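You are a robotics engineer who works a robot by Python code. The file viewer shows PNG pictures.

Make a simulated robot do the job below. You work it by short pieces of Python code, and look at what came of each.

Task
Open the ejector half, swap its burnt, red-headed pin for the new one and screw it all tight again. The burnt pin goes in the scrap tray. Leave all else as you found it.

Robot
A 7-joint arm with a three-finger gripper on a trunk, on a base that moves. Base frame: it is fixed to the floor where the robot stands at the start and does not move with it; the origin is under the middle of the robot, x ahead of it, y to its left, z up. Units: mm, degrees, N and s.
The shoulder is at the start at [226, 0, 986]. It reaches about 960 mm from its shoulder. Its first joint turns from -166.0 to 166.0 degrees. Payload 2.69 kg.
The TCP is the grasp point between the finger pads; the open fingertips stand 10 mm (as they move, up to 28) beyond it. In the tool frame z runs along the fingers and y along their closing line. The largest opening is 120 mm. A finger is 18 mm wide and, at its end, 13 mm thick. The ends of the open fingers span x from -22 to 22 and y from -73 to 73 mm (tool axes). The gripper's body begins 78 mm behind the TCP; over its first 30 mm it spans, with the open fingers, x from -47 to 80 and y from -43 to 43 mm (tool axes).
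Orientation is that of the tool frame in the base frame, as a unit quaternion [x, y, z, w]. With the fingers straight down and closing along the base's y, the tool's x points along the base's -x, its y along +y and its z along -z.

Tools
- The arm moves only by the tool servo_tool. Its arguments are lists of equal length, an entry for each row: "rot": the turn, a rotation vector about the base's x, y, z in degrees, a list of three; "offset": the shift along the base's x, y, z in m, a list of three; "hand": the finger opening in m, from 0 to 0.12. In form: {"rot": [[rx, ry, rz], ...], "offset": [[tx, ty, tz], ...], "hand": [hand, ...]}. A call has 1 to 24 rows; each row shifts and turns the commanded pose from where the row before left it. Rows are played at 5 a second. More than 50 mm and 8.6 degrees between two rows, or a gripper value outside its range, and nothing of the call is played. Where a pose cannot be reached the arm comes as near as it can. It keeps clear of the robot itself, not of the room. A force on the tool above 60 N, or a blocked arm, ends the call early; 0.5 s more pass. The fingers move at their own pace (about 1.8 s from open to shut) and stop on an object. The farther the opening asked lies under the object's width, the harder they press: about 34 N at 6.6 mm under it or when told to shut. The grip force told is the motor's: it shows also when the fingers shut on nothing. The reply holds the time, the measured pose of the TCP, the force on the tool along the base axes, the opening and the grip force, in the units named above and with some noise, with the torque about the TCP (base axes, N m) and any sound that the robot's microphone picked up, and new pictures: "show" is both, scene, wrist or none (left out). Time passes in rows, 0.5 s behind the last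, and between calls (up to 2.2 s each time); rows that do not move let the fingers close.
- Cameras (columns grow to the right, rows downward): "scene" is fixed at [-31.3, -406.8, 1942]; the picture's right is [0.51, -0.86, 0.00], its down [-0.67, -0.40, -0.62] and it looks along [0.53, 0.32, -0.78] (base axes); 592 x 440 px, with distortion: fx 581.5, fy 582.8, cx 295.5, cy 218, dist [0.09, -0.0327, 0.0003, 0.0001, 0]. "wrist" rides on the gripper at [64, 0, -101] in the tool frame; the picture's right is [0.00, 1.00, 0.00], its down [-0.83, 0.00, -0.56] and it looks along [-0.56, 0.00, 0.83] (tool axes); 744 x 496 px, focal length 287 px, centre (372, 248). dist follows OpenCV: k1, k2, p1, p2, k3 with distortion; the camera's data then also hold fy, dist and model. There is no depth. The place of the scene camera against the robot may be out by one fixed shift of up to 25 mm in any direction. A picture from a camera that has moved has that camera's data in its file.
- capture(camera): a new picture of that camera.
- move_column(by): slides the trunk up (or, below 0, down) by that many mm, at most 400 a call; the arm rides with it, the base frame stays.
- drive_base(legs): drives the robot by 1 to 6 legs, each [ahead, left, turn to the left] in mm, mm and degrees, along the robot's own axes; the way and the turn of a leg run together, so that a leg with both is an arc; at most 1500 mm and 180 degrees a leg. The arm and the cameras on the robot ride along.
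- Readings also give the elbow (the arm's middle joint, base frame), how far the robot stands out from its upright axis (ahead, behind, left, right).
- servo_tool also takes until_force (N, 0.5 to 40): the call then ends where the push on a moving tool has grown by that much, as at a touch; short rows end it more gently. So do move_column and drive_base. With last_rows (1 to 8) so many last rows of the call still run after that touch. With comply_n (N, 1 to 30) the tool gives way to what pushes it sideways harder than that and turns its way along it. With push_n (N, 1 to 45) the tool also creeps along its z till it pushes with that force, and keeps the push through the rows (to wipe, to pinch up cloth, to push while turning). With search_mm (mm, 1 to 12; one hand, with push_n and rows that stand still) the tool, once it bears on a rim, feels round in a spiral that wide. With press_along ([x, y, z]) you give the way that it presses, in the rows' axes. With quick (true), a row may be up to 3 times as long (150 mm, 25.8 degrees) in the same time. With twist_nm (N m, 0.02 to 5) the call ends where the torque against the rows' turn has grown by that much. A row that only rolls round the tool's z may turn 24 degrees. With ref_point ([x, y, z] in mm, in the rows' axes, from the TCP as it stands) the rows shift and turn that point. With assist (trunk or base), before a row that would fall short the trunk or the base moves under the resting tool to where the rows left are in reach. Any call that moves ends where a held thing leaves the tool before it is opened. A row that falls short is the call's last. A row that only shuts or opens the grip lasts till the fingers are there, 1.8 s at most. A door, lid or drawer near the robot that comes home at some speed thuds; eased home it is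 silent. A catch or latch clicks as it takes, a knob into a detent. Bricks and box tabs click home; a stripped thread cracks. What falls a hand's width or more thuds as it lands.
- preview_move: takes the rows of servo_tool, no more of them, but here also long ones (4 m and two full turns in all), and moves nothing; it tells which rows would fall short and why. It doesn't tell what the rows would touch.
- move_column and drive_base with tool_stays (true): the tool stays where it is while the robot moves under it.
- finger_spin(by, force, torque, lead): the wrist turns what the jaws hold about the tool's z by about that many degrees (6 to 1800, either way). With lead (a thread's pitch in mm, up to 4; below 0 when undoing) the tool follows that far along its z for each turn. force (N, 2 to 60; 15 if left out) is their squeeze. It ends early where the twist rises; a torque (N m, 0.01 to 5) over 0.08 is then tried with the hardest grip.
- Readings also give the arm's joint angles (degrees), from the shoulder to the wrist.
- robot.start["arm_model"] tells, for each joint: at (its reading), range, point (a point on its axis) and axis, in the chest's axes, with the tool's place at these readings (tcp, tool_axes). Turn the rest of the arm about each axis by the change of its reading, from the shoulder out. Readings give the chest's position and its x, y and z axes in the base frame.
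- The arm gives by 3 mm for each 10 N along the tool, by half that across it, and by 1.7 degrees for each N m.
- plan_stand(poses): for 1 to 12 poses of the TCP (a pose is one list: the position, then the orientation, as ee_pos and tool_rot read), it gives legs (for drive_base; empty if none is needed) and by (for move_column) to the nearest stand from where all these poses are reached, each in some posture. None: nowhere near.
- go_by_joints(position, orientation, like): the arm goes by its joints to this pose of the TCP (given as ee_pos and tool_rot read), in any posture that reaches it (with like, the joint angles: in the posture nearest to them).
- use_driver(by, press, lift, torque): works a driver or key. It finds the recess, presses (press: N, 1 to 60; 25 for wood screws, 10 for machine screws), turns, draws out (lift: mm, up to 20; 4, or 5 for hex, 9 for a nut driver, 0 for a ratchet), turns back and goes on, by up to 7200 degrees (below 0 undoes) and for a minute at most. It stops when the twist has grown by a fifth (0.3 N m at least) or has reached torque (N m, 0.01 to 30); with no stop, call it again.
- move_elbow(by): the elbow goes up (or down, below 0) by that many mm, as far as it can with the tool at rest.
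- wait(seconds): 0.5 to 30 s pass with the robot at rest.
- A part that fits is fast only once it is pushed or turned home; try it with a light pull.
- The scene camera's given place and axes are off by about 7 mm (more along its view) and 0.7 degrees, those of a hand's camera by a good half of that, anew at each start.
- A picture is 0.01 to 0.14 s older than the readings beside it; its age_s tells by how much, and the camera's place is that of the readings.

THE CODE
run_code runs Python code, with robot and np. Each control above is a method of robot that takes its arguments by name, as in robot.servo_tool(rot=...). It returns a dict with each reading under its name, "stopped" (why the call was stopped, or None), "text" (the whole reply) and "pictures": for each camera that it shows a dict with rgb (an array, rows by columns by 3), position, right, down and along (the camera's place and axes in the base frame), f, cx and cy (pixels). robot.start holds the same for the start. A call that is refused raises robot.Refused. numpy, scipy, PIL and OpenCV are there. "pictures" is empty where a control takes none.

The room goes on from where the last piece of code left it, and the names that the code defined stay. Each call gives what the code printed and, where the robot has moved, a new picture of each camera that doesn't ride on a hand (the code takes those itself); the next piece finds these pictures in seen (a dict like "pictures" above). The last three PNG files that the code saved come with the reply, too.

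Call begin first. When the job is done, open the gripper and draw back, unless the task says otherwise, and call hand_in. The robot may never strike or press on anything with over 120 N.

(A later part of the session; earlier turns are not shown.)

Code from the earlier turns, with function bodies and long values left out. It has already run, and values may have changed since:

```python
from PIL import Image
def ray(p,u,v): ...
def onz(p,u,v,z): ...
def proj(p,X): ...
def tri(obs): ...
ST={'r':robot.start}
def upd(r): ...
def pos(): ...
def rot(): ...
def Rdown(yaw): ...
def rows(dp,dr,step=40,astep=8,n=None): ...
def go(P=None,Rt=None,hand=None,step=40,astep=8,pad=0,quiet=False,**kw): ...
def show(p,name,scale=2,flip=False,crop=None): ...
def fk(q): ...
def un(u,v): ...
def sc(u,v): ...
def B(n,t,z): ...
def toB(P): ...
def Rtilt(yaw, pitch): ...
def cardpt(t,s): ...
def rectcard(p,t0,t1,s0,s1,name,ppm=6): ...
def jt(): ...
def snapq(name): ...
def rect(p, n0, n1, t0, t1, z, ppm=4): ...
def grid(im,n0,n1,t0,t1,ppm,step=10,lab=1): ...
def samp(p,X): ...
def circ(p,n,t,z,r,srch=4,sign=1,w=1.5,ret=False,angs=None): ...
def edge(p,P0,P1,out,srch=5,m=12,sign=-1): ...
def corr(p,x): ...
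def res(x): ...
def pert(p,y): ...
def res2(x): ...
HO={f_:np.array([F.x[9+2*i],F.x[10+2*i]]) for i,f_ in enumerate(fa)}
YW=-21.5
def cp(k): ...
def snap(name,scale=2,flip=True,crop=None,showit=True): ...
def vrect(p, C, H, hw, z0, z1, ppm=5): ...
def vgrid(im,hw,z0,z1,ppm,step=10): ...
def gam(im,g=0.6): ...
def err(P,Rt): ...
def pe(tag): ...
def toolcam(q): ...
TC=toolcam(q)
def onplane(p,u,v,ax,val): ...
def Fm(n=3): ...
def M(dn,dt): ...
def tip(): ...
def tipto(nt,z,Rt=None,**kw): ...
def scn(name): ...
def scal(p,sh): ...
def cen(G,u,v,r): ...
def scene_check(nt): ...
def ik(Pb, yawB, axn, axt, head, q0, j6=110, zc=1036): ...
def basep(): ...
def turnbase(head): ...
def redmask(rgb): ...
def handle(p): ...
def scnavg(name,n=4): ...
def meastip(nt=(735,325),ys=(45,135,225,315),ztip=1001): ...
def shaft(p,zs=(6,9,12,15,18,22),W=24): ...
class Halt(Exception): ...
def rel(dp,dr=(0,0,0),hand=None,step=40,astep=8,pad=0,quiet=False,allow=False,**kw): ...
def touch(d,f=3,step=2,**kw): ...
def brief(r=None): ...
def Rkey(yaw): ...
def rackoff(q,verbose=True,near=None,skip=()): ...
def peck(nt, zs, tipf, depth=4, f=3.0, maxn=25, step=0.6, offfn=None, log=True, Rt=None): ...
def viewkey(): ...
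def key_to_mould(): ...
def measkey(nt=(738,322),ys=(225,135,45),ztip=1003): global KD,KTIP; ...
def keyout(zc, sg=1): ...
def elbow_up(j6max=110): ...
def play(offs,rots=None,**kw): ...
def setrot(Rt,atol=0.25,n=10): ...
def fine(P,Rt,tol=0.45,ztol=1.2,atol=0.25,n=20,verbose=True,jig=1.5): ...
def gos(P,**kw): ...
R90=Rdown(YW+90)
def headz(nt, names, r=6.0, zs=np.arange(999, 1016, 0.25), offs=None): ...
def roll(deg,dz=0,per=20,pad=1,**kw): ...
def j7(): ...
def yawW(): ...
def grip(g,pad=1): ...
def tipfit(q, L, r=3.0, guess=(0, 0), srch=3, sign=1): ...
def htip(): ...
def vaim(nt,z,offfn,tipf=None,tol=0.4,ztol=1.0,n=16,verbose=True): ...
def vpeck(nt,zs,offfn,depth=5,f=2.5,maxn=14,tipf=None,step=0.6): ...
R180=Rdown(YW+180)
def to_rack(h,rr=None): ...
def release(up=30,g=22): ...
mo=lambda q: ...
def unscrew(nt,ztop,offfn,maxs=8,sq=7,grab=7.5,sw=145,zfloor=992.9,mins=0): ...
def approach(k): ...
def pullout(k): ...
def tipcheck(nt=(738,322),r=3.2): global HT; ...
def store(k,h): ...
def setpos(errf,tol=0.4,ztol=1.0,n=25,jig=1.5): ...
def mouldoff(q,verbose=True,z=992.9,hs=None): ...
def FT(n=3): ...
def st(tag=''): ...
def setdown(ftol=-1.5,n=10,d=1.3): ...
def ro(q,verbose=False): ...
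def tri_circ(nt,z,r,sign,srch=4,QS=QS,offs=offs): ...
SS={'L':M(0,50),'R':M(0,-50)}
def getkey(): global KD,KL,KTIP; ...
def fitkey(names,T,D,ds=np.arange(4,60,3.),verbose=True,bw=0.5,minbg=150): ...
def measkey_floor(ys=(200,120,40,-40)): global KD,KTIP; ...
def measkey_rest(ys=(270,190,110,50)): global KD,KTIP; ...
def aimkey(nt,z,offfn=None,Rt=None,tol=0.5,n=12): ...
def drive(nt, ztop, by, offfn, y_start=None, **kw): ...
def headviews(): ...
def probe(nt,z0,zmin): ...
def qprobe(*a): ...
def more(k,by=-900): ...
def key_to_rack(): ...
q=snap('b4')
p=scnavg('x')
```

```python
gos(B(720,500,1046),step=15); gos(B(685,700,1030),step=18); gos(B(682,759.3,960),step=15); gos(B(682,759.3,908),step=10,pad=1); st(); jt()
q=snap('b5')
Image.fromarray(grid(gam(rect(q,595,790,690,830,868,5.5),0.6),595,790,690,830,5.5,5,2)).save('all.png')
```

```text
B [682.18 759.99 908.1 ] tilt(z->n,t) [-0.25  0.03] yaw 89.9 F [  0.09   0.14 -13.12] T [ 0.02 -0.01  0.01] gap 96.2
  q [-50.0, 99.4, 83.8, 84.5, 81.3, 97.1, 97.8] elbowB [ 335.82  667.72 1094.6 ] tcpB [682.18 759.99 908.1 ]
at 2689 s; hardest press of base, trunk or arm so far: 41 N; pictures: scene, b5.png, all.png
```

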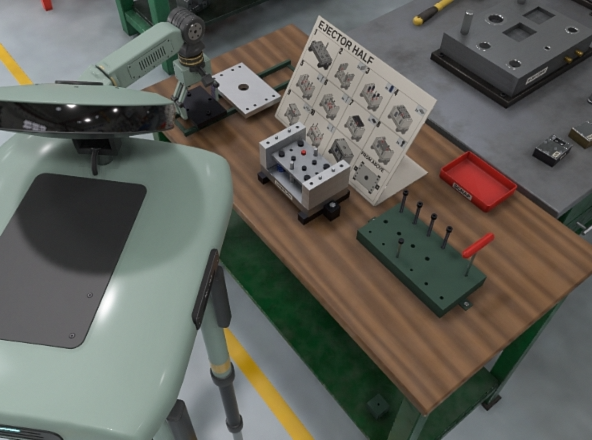

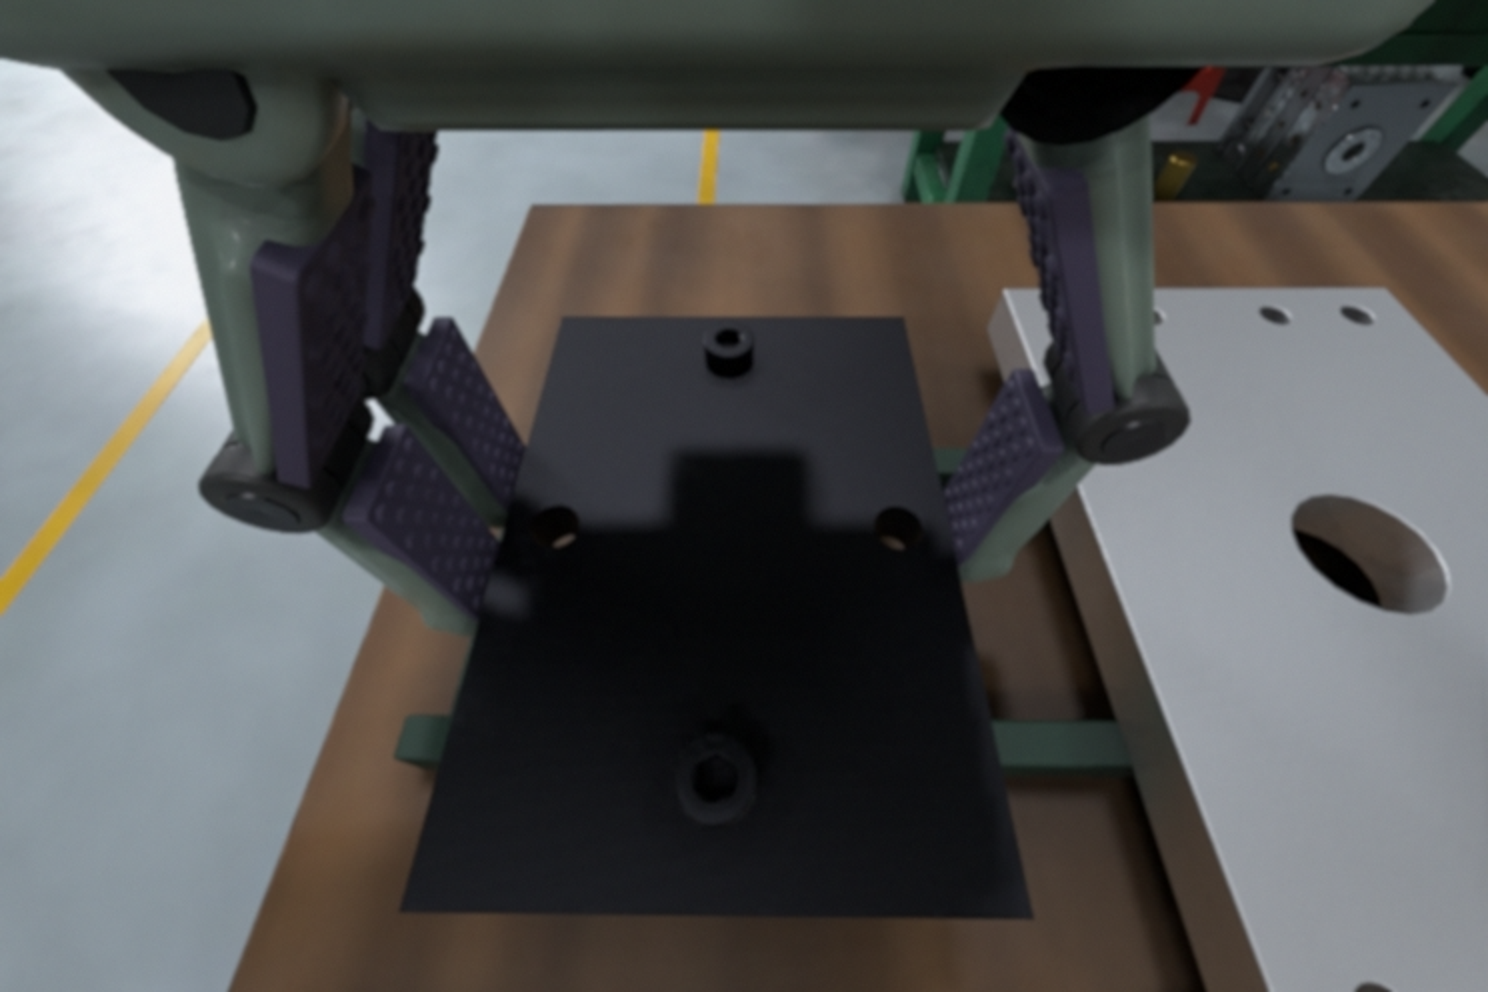

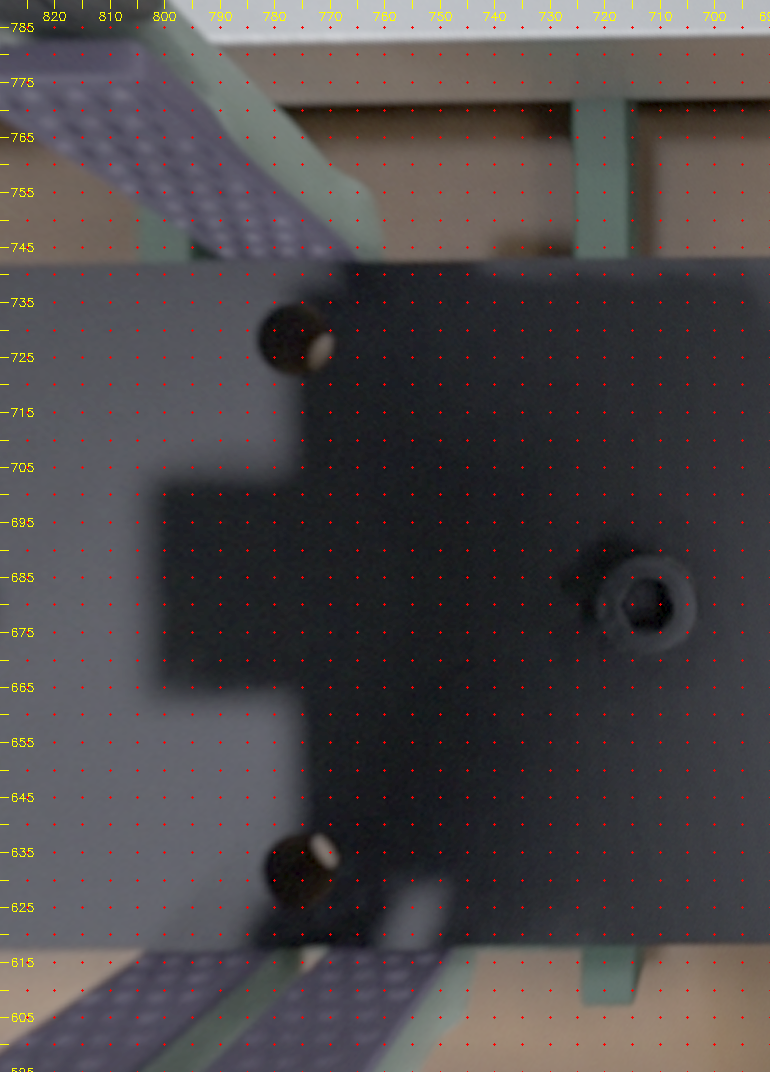

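```python
r=touch([0,0,-25],5,step=2); setdown(n=12)
BREST=pos().copy()
grip(102); grip(110,2); st()
rel([0,0,50],step=6,until_force=4,quiet=True)
gos(B(682,740,990),pad=2); q=snap('b6')
go(B(720,560,1040),R90,hand=120,quiet=True)
go(B(750,360,1020),R90,pad=3,quiet=True); q1=snap('i1')
go(B(745,370,1020),R180,pad=3,quiet=True); q2=snap('i2',showit=False)
go(B(750,385,1020),Rdown(YW+270),pad=3,quiet=True); q3=snap('i3',showit=False)
QS=[q1,q2,q3]; offs=[ro(q,True) for q in QS]
ims=[grid(gam(rect(q,690+o[0],810+o[0],290+o[1],450+o[1],z,4.4),0.7),690,810,290,450,4.4,5,4) for q,o in zip(QS,offs) for z in (952,960)]
Image.fromarray(np.vstack([np.hstack(ims[i*2:i*2+2]) for i in range(3)])).save('all.png')
```

```text
t 2692.0 B [682.58 757.13 888.7 ] yawW 89.9 z [-0.3  0. ] F [ -0.04   0.63 -12.  ] T [-0.   -0.02 -0.04] gap 96.2 gf 34.0 | stop: stopped in row 12: the force on the tool changed by as much as was ask
 B [682.67 757.17 888.8 ] tilt(z->n,t) [-0.25  0.03] yaw 89.9 F [  0.08  -0.09 -12.67] T [ 0.03 -0.   -0.03] gap 96.2
 B [682.65 756.94 888.7 ] tilt(z->n,t) [-0.16 -0.03] yaw 89.9 F [ -0.34  -0.23 -10.05] T [-0.05 -0.37 -0.08] gap 96.2
 B [682.56 756.91 888.8 ] tilt(z->n,t) [-0.25  0.03] yaw 89.9 F [ 0.06  0.67 -5.22] T [ 0.11 -0.24 -0.01] gap 96.2
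 B [681.44 758.07 888.2 ] tilt(z->n,t) [-0.16 -0.03] yaw 89.9 F [ 0.07 -0.03 -2.59] T [ 0.15  0.08 -0.02] gap 96.2
 B [681.53 758.11 887.9 ] tilt(z->n,t) [-0.25  0.03] yaw 89.9 F [ 0.21  0.3  -0.61] T [0.   0.22 0.  ] gap 96.2
 B [681.11 757.83 888.8 ] tilt(z->n,t) [-0.25  0.03] yaw 89.9 F [0.02 0.18 0.11] T [ 0.   -0.02  0.  ] gap 110.0
mould offsets [[0.23, -0.12], [0.61, -0.03], [0.06, 0.81], [0.39, 0.8]]
mould offsets [[0.01, 0.67], [-0.24, 0.54]]
mould offsets [[0.63, 2.13], [0.31, 2.04], [0.42, 1.57], [0.2, 1.64]]
at 2716 s; hardest press of base, trunk or arm so far: 41 N; pictures: scene, b6.png, i1.png, all.png
```

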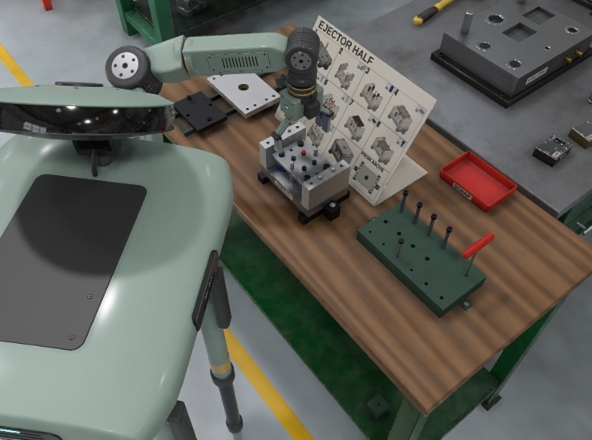

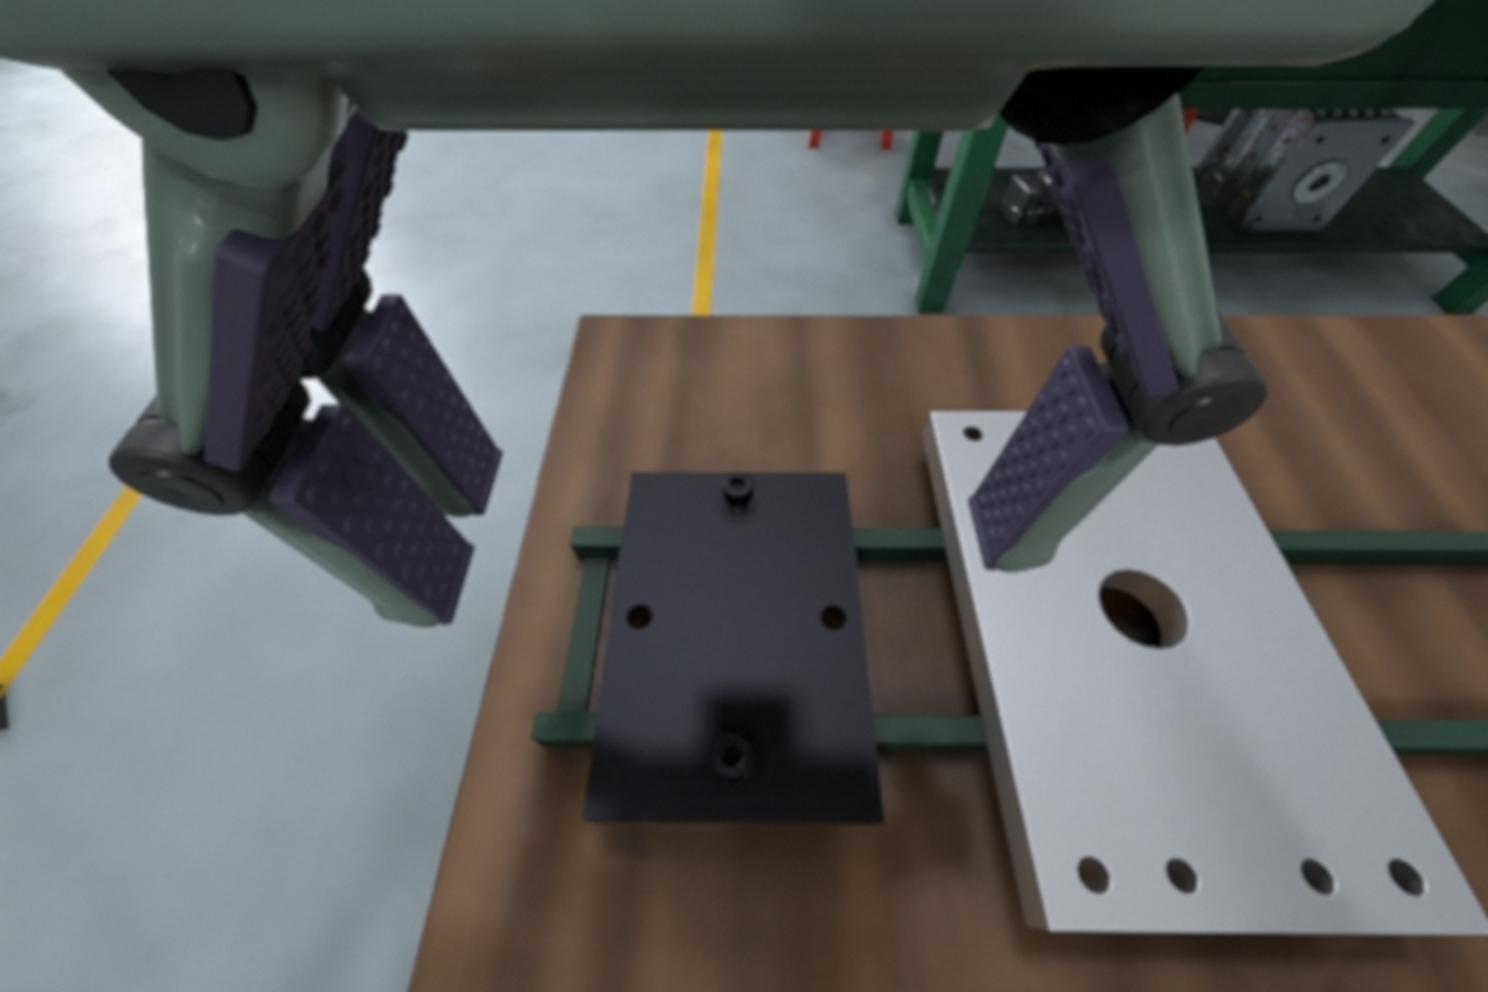

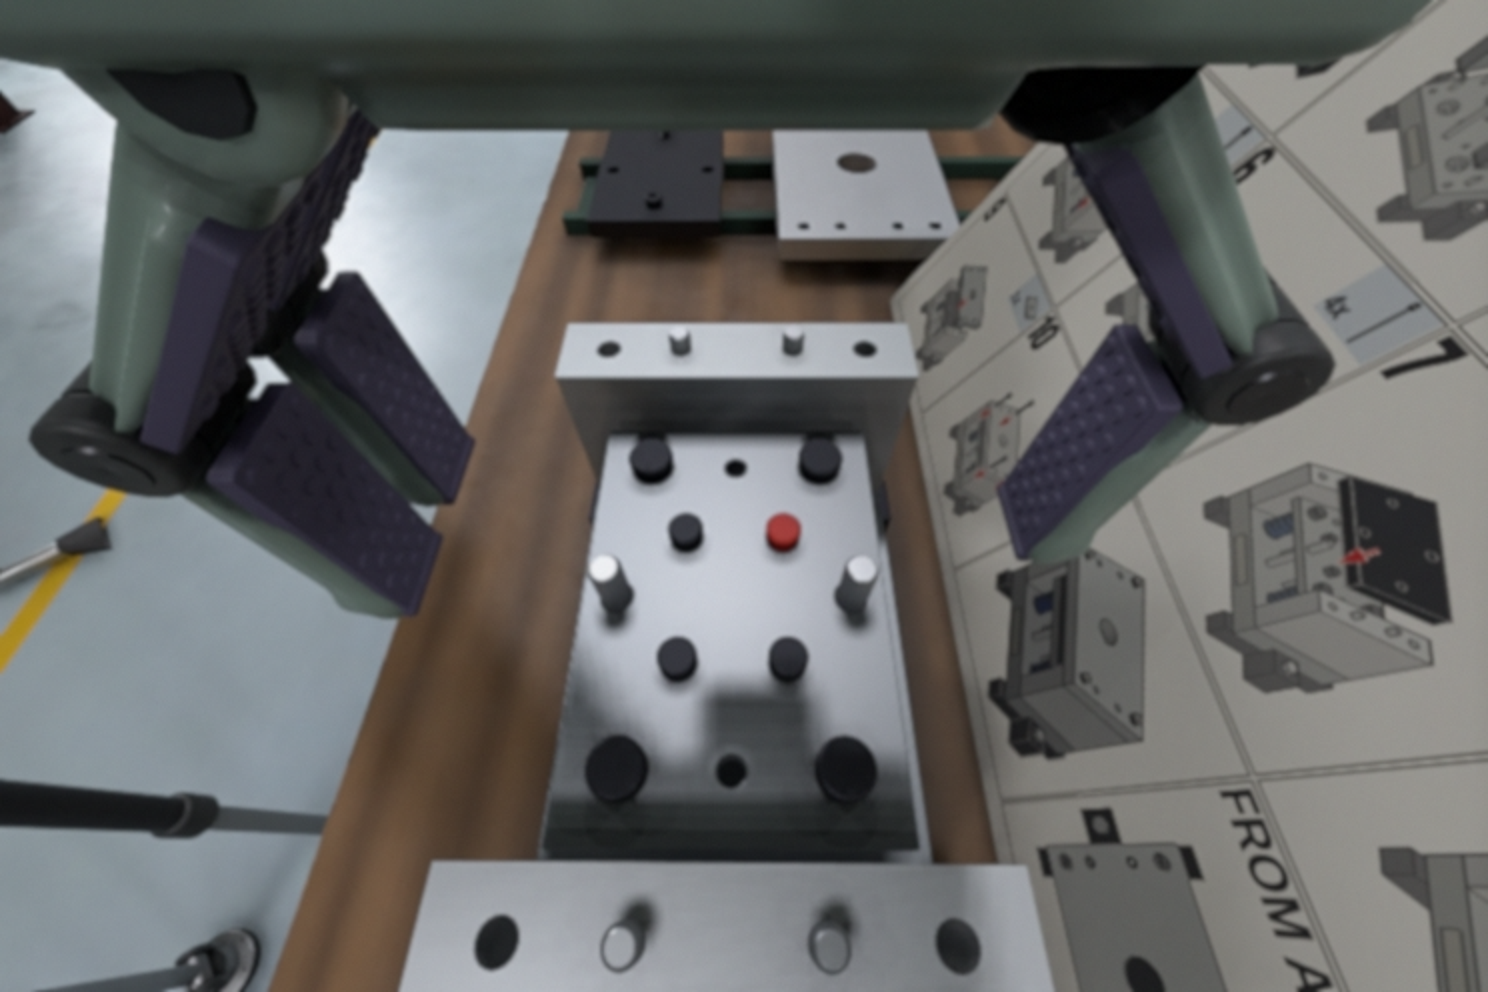

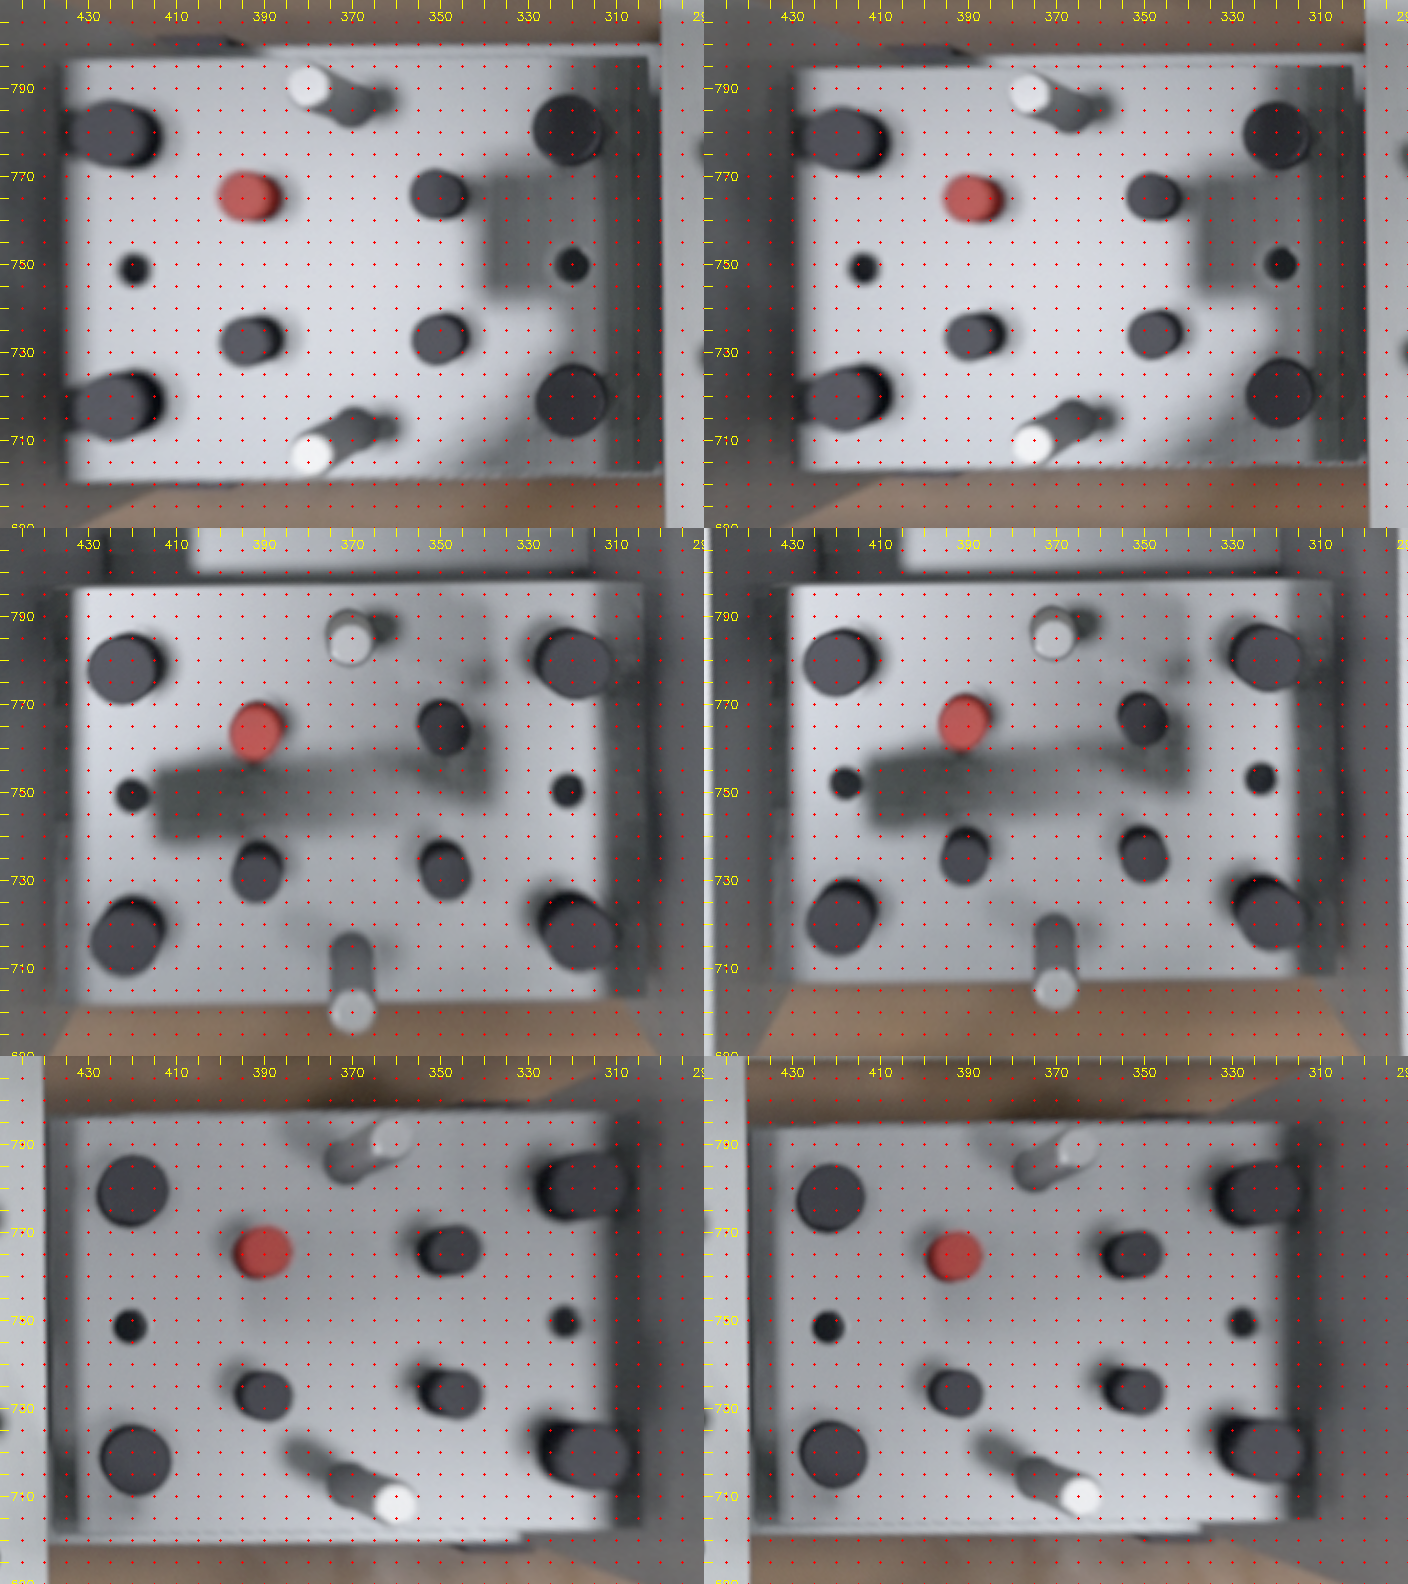

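```python
for k in 'LR': tri_circ(SS[k],951,3.4,1,QS=QS,offs=offs)
def redcen(q,nt,z):
    n,t=nt; im=rect(q,n-12,n+12,t-12,t+12,z,8).astype(float); m=(im[...,0]-im[...,1]>40)&(im[...,0]>np.percentile(im[...,0][im[...,0]-im[...,1]>40],70)*0.82)
    ys,xs=np.nonzero(m); return np.array([n+12-(ys.mean()+.5)/8,t+12-(xs.mean()+.5)/8,np.sqrt(m.sum()/np.pi)/8])
obs=[]
for q,o in zip(QS,offs):
    c=redcen(q,M(16,20),957.5); qq=dict(q); qq['position']=q['position']-B(*o,0); obs.append((qq,*proj(q,B(c[0],c[1],957.5)))); print(c)
X,e=tri(obs); print(toB(X),e,M(16,20))
RP=M(16,20)
go(B(*RP,1030),R90,hand=18,quiet=True); gos(B(*RP,1005),pad=1); setrot(R90,0.2)
vaim(RP,1002,ro,pos,tol=0.8,n=5)
rel([0,0,-16],step=3,until_force=3,quiet=True)
vaim(RP,985.5,ro,pos,tol=0.5,n=10)
q=snap('n1',scale=4,crop=(270,140,490,380))
r=touch([0,0,-14],2.5,step=1.5); Fm(); ZP0=pos()[2]; print(ZP0-25.3)
q=snap('n2',scale=4,crop=(270,140,490,380))
```

```text
[748.92 420.53   3.71   1.  ]
    [748.71 420.85   3.91   1.  ]
    [748.88 422.02   3.92   1.  ]
[748.63 420.24 950.83] [0.03, 0.15, 0.14]
    [750.   320.54   4.02   0.97]
    [749.76 321.22   3.91   1.  ]
    [749.89 322.74   3.65   0.92]
[749.6  320.29 950.13] [0.07, 0.05, 0.06]
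[765.33 392.26   5.37]
[764.56 392.31   5.26]
[765.39 392.82   5.43]
[764.93 391.43 958.47] [0.1, 0.18, 0.1] [765.26 390.48]
vaim True 4 err [-0.22  0.85  0.  ] off [0. 0.]
vaim True 3 err [-0.39  0.46 -0.8 ] off [0. 0.]
t 2731.1 B [764.35 390.57 976.4 ] yawW 90.0 z [0. 0.] F [-0.78 -0.75  0.3 ] T [-0.01  0.02  0.  ] gap 17.4 gf 0.1 | stop: stopped in row 8: the force on the tool changed by as much as was aske
951.1
at 2732 s; hardest press of base, trunk or arm so far: 41 N; pictures: scene, n1.png, n2.png
```

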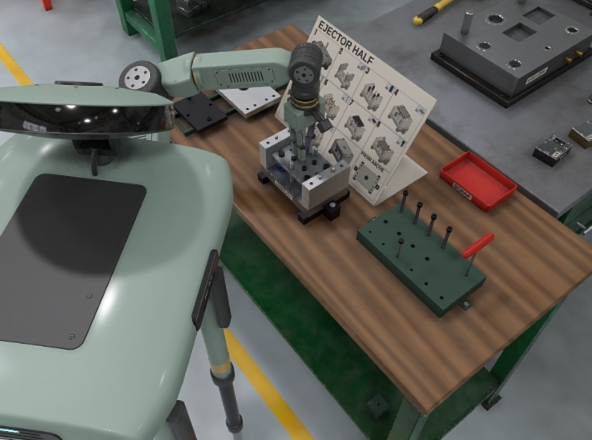

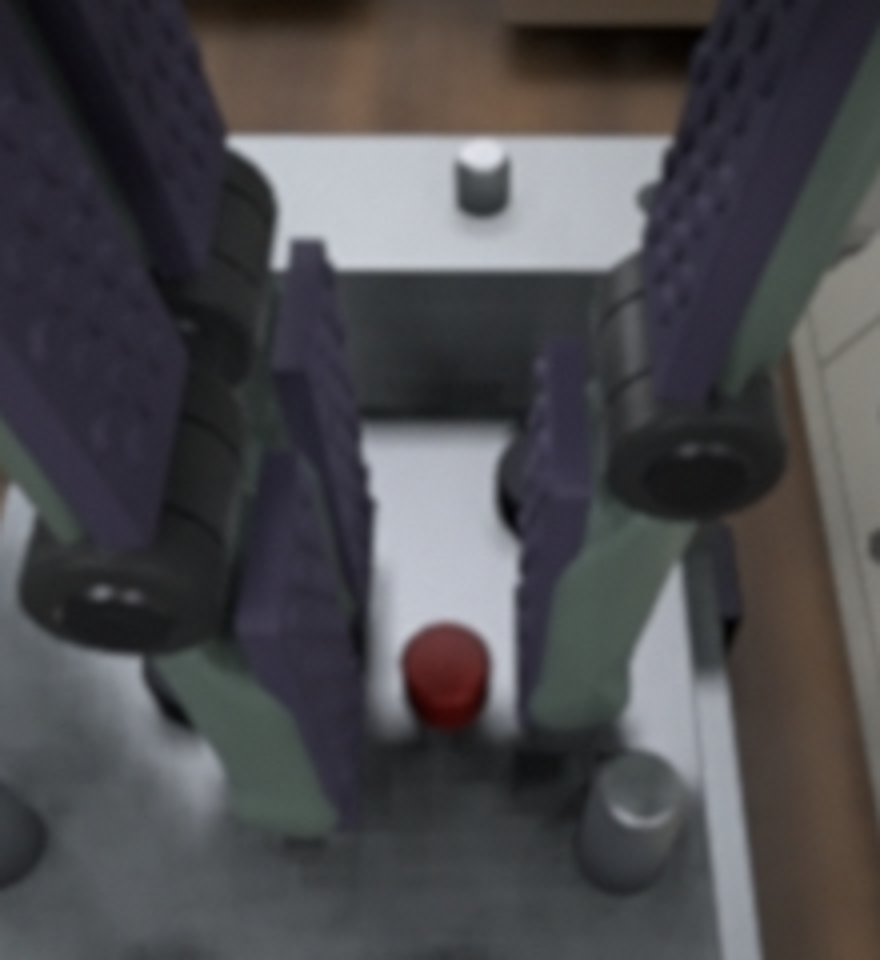

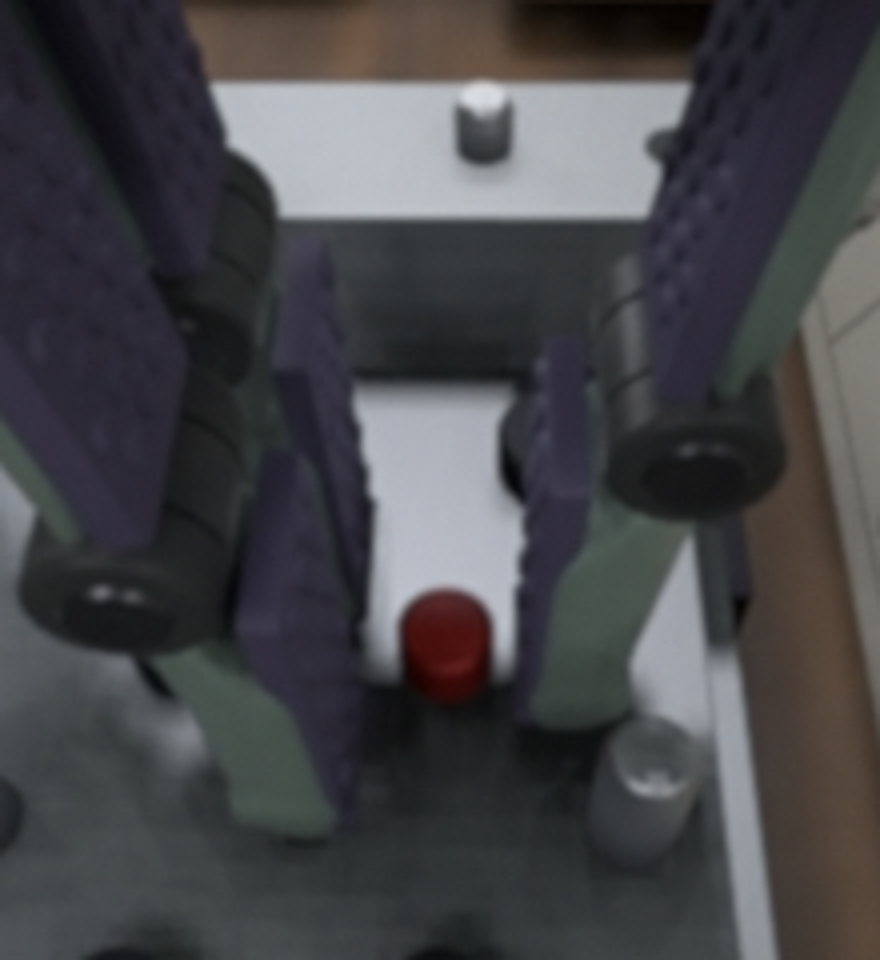

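```python
RP=M(15.8,21)
grip(14); grip(0,3); st()
rel([0,0,20],step=2,until_force=6,quiet=True); st()
q=snap('n3',scale=4,crop=(270,100,490,340))
rel([0,0,105],step=4,until_force=6,quiet=True); st()
q=snap('n4')
```

```text
B [765.79 391.26 976.2 ] tilt(z->n,t) [ 0.25 -0.03] yaw 89.9 F [ 2.61 -0.05  0.05] T [ 0.   -0.1   0.01] gap 10.1
 B [765.85 389.78 997.5 ] tilt(z->n,t) [ 0.1  -0.06] yaw 90.1 F [-0.17 -0.19 -0.24] T [-0.01 -0.    0.  ] gap 10.1
 B [ 764.7   389.96 1101.9 ] tilt(z->n,t) [0.16 0.03] yaw 90.1 F [-0.21  0.42 -0.31] T [0.01 0.01 0.  ] gap 10.1
at 2746 s; hardest press of base, trunk or arm so far: 41 N; pictures: scene, n3.png, n4.png
```

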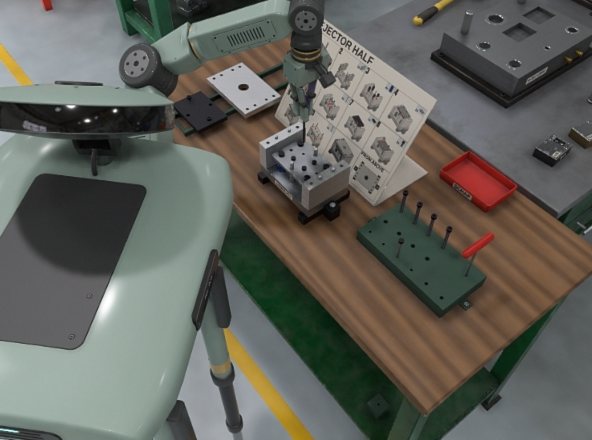

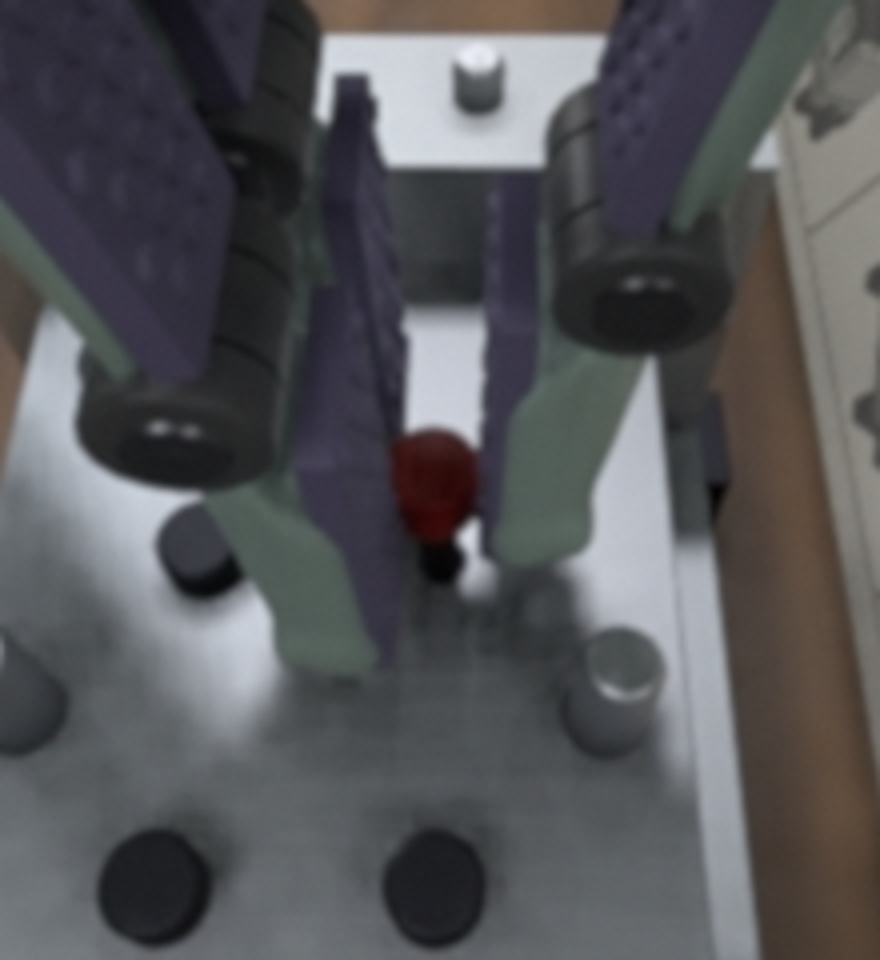

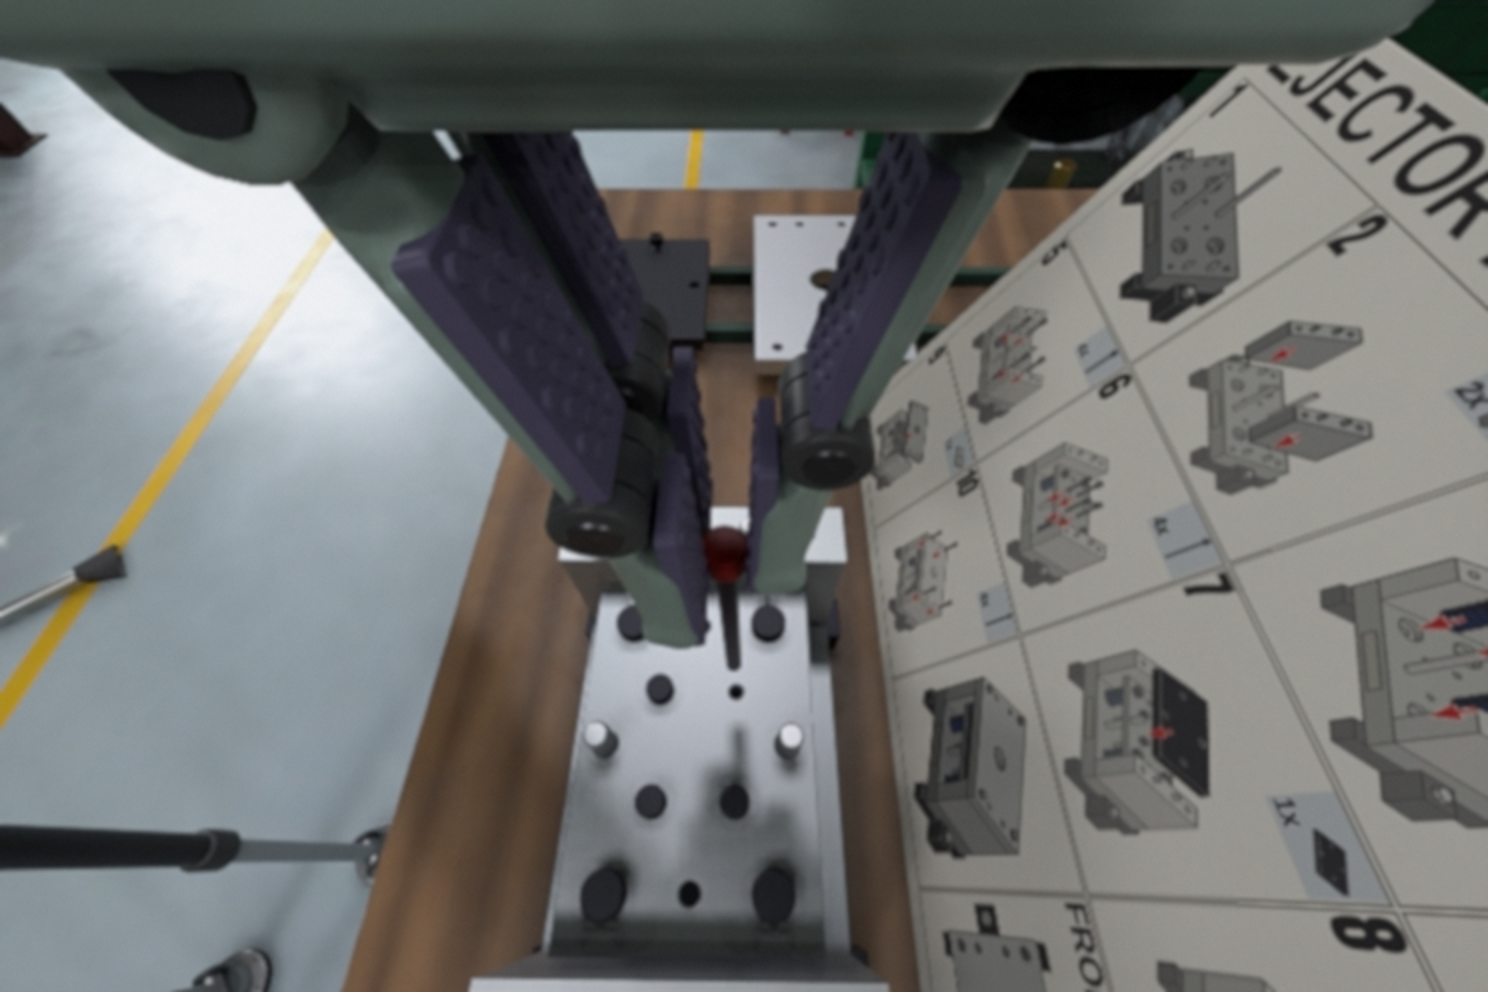

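```python
q=cp('n4'); o=ro(q,True); print('hole',circ(q,*RP,950.7,2.8,srch=3),RP, 'thread R',circ(q,*SS['R'],950.7,3.8,srch=3),SS['R'])
print('tip',onplane(TC,*un(733.5,669),0,2.0))
gos(B(760,370,1125)); go(B(760,150,1120),Rdown(YW+20),quiet=True)
turnbase(10)
gos(B(800,60,1105))
r=upd(robot.drive_base(legs=[[0,0,-basep()[2]],[65,-60,0]],tool_stays=True)); brief(r); print(basep()); jt()
go(B(990,70,1090),Rdown(YW+10),pad=3,quiet=True); jt()
q=snap('tr1')
ims=[grid(gam(rect(qq,1030,1190,0,200,z,3.5),0.7),1030,1190,0,200,3.5,10,2) for qq in (q,cp('r3')) for z in (858,880)]
Image.fromarray(np.vstack([np.hstack(ims[:2]),np.hstack(ims[2:])])).save('all.png')
```

```text
mould offsets []
hole [765.74 390.92   2.87   1.  ] [765.05 391.48] thread R [750.71 319.95   3.77   1.  ] [749.87 320.34]
tip [  2.     0.4  108.46]
base [161.56 159.65   9.4 ]
  q [-41.0, 111.4, 55.0, 103.6, 57.8, 115.6, 92.5] elbowB [ 614.76  430.87 1182.8 ] tcpB [ 763.28  150.81 1120.7 ]
t 2759.8 B [ 797.56   60.91 1105.9 ] yawW 19.6 z [-0.   0.1] F [ 0.16  0.93 -0.2 ] T [ 0.02 -0.   -0.02] gap 10.1 gf 33.7 | stop: 
[225.09  99.03   0.4 ]
  q [-53.9, 109.7, 52.6, 111.2, 55.2, 114.4, 88.6] elbowB [ 666.47  352.53 1173.6 ] tcpB [ 797.56   60.91 1105.9 ]
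  q [-37.8, 112.8, 72.4, 75.5, 71.1, 111.4, 124.8] elbowB [ 728.61  275.61 1184.2 ] tcpB [ 991.1    69.86 1090.7 ]
at 2761 s; hardest press of base, trunk or arm so far: 41 N; pictures: scene, tr1.png, all.png
```

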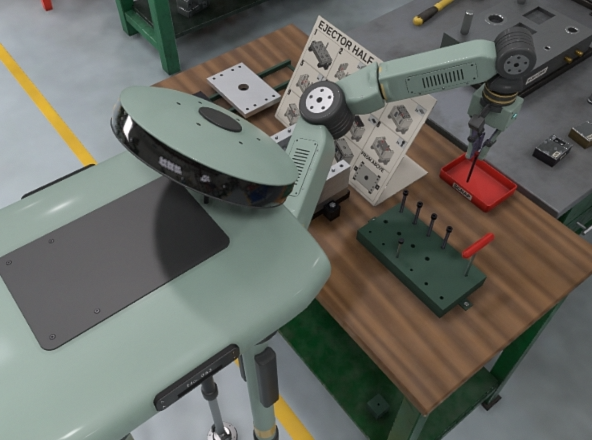

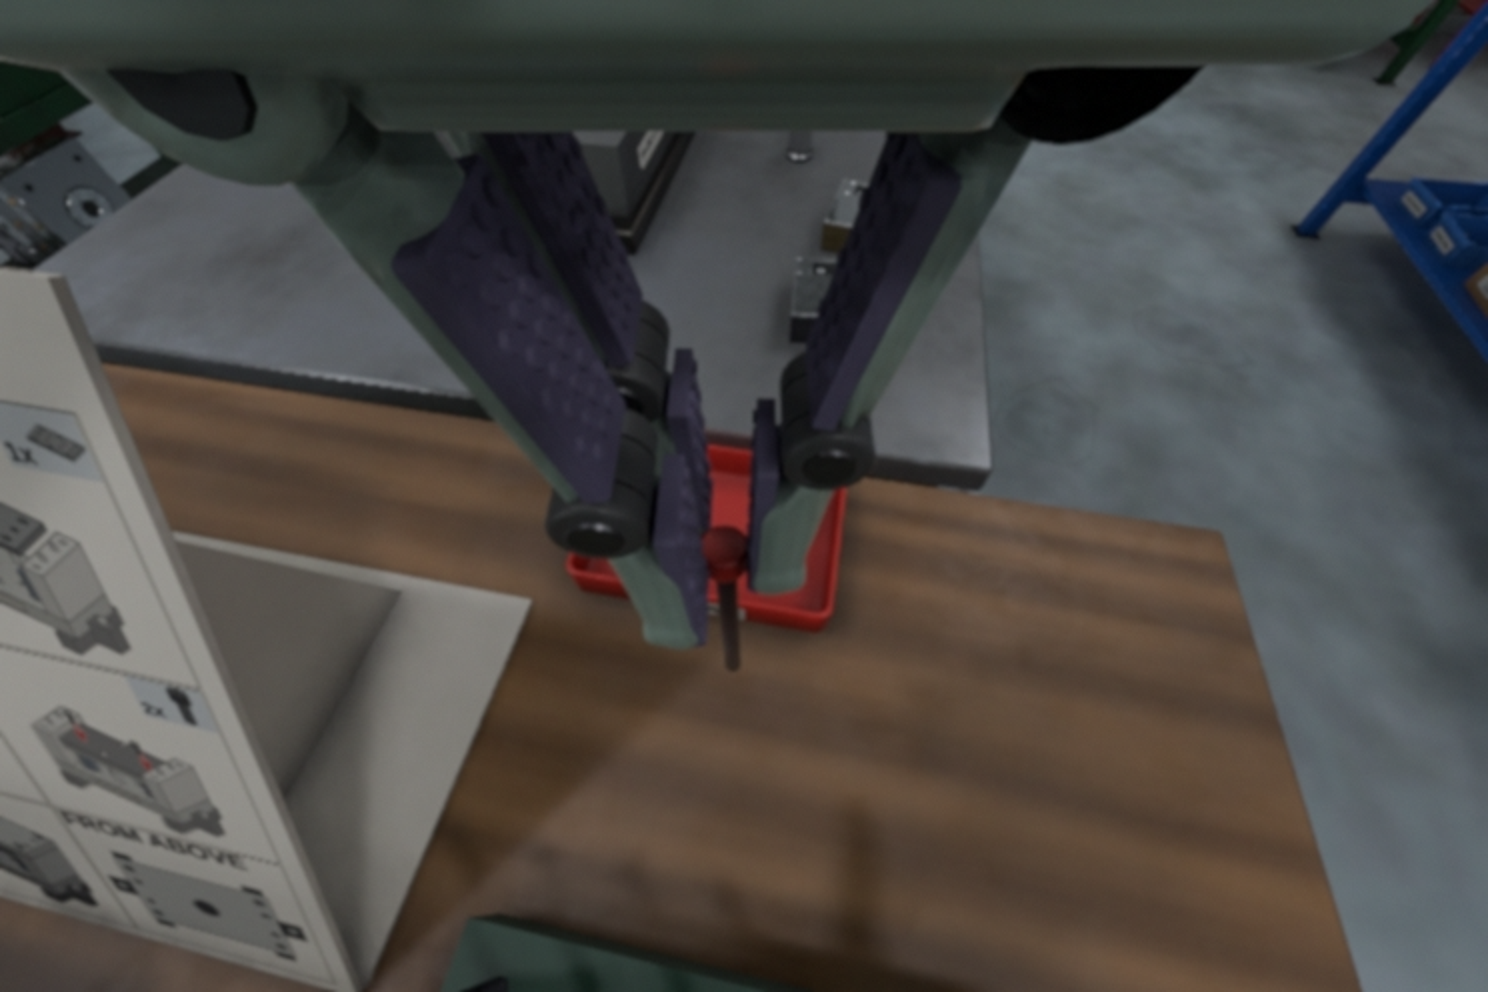

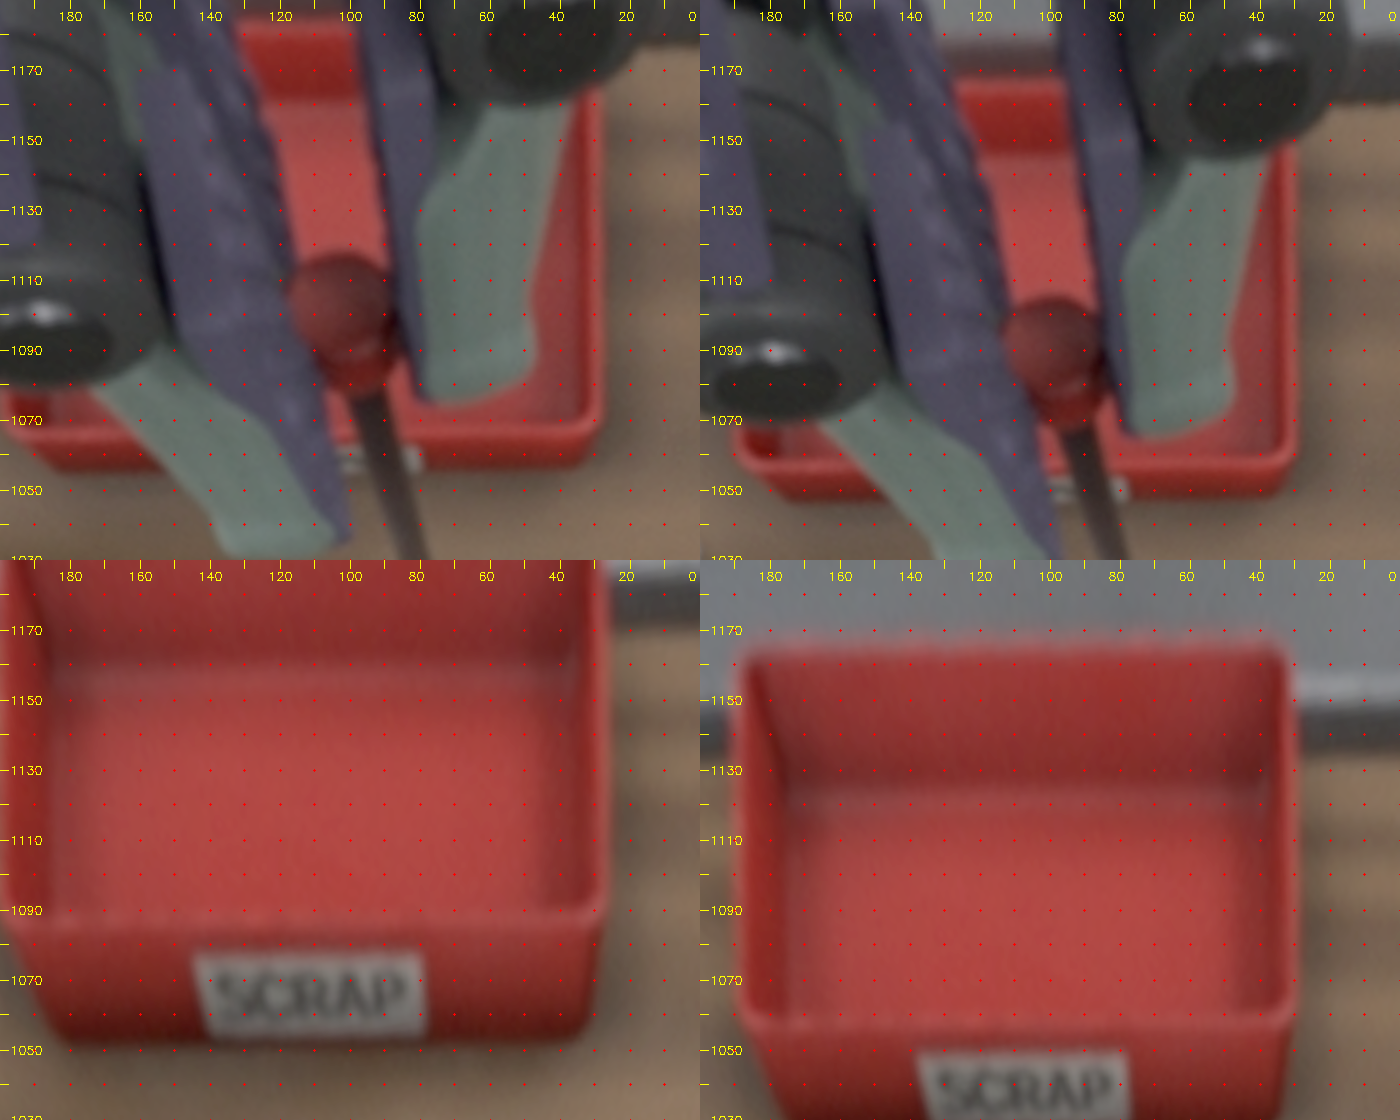

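```python
HO['pin']=np.array([764.9,391.3])
HT=np.array([1.0,0.4,111.0])
go(B(990,70,1090),R180,quiet=True)
RT=Rtilt(YW+235,-55); print(toB(RT.apply([0,0,1])),toB(RT.apply([1,0,0])))
Ptip=B(1136,146,858); PT=Ptip-RT.apply(HT); print(toB(PT))
go(B(1040,70,1070),Rtilt(YW+235,-25),quiet=True); jt()
go(PT+[0,0,90],RT,pad=2,quiet=True); jt()
def links():
    _,_,pts=fk(ST['r']['joint angles']); ch=np.array(ST['r']['chest position']); ax=np.array(ST['r']['chest axes'])
    print('links',[np.round(toB(ch+ax.T@P)).tolist() for P in pts[3:]])
links()
q=snap('tr2')
```

```text
[ 0.46  0.68 -0.57] [0.32 0.47 0.82]
[1083.84   70.82  920.85]
  q [-32.4, 121.0, 87.5, 79.8, 84.8, 102.9, -100.4] elbowB [ 730.88  237.7  1220.4 ] tcpB [1040.27   68.8  1071.4 ]
  q [-23.7, 117.7, 102.7, 88.0, 111.2, 102.6, -112.8] elbowB [ 759.54  197.73 1194.  ] tcpB [1084.04   70.74 1010.4 ]
links [[760.0, 202.0, 1194.0], [848.0, 119.0, 1190.0], [975.0, -85.0, 1146.0], [1008.0, -38.0, 1106.0]]
at 2770 s; hardest press of base, trunk or arm so far: 41 N; pictures: scene, tr2.png
```

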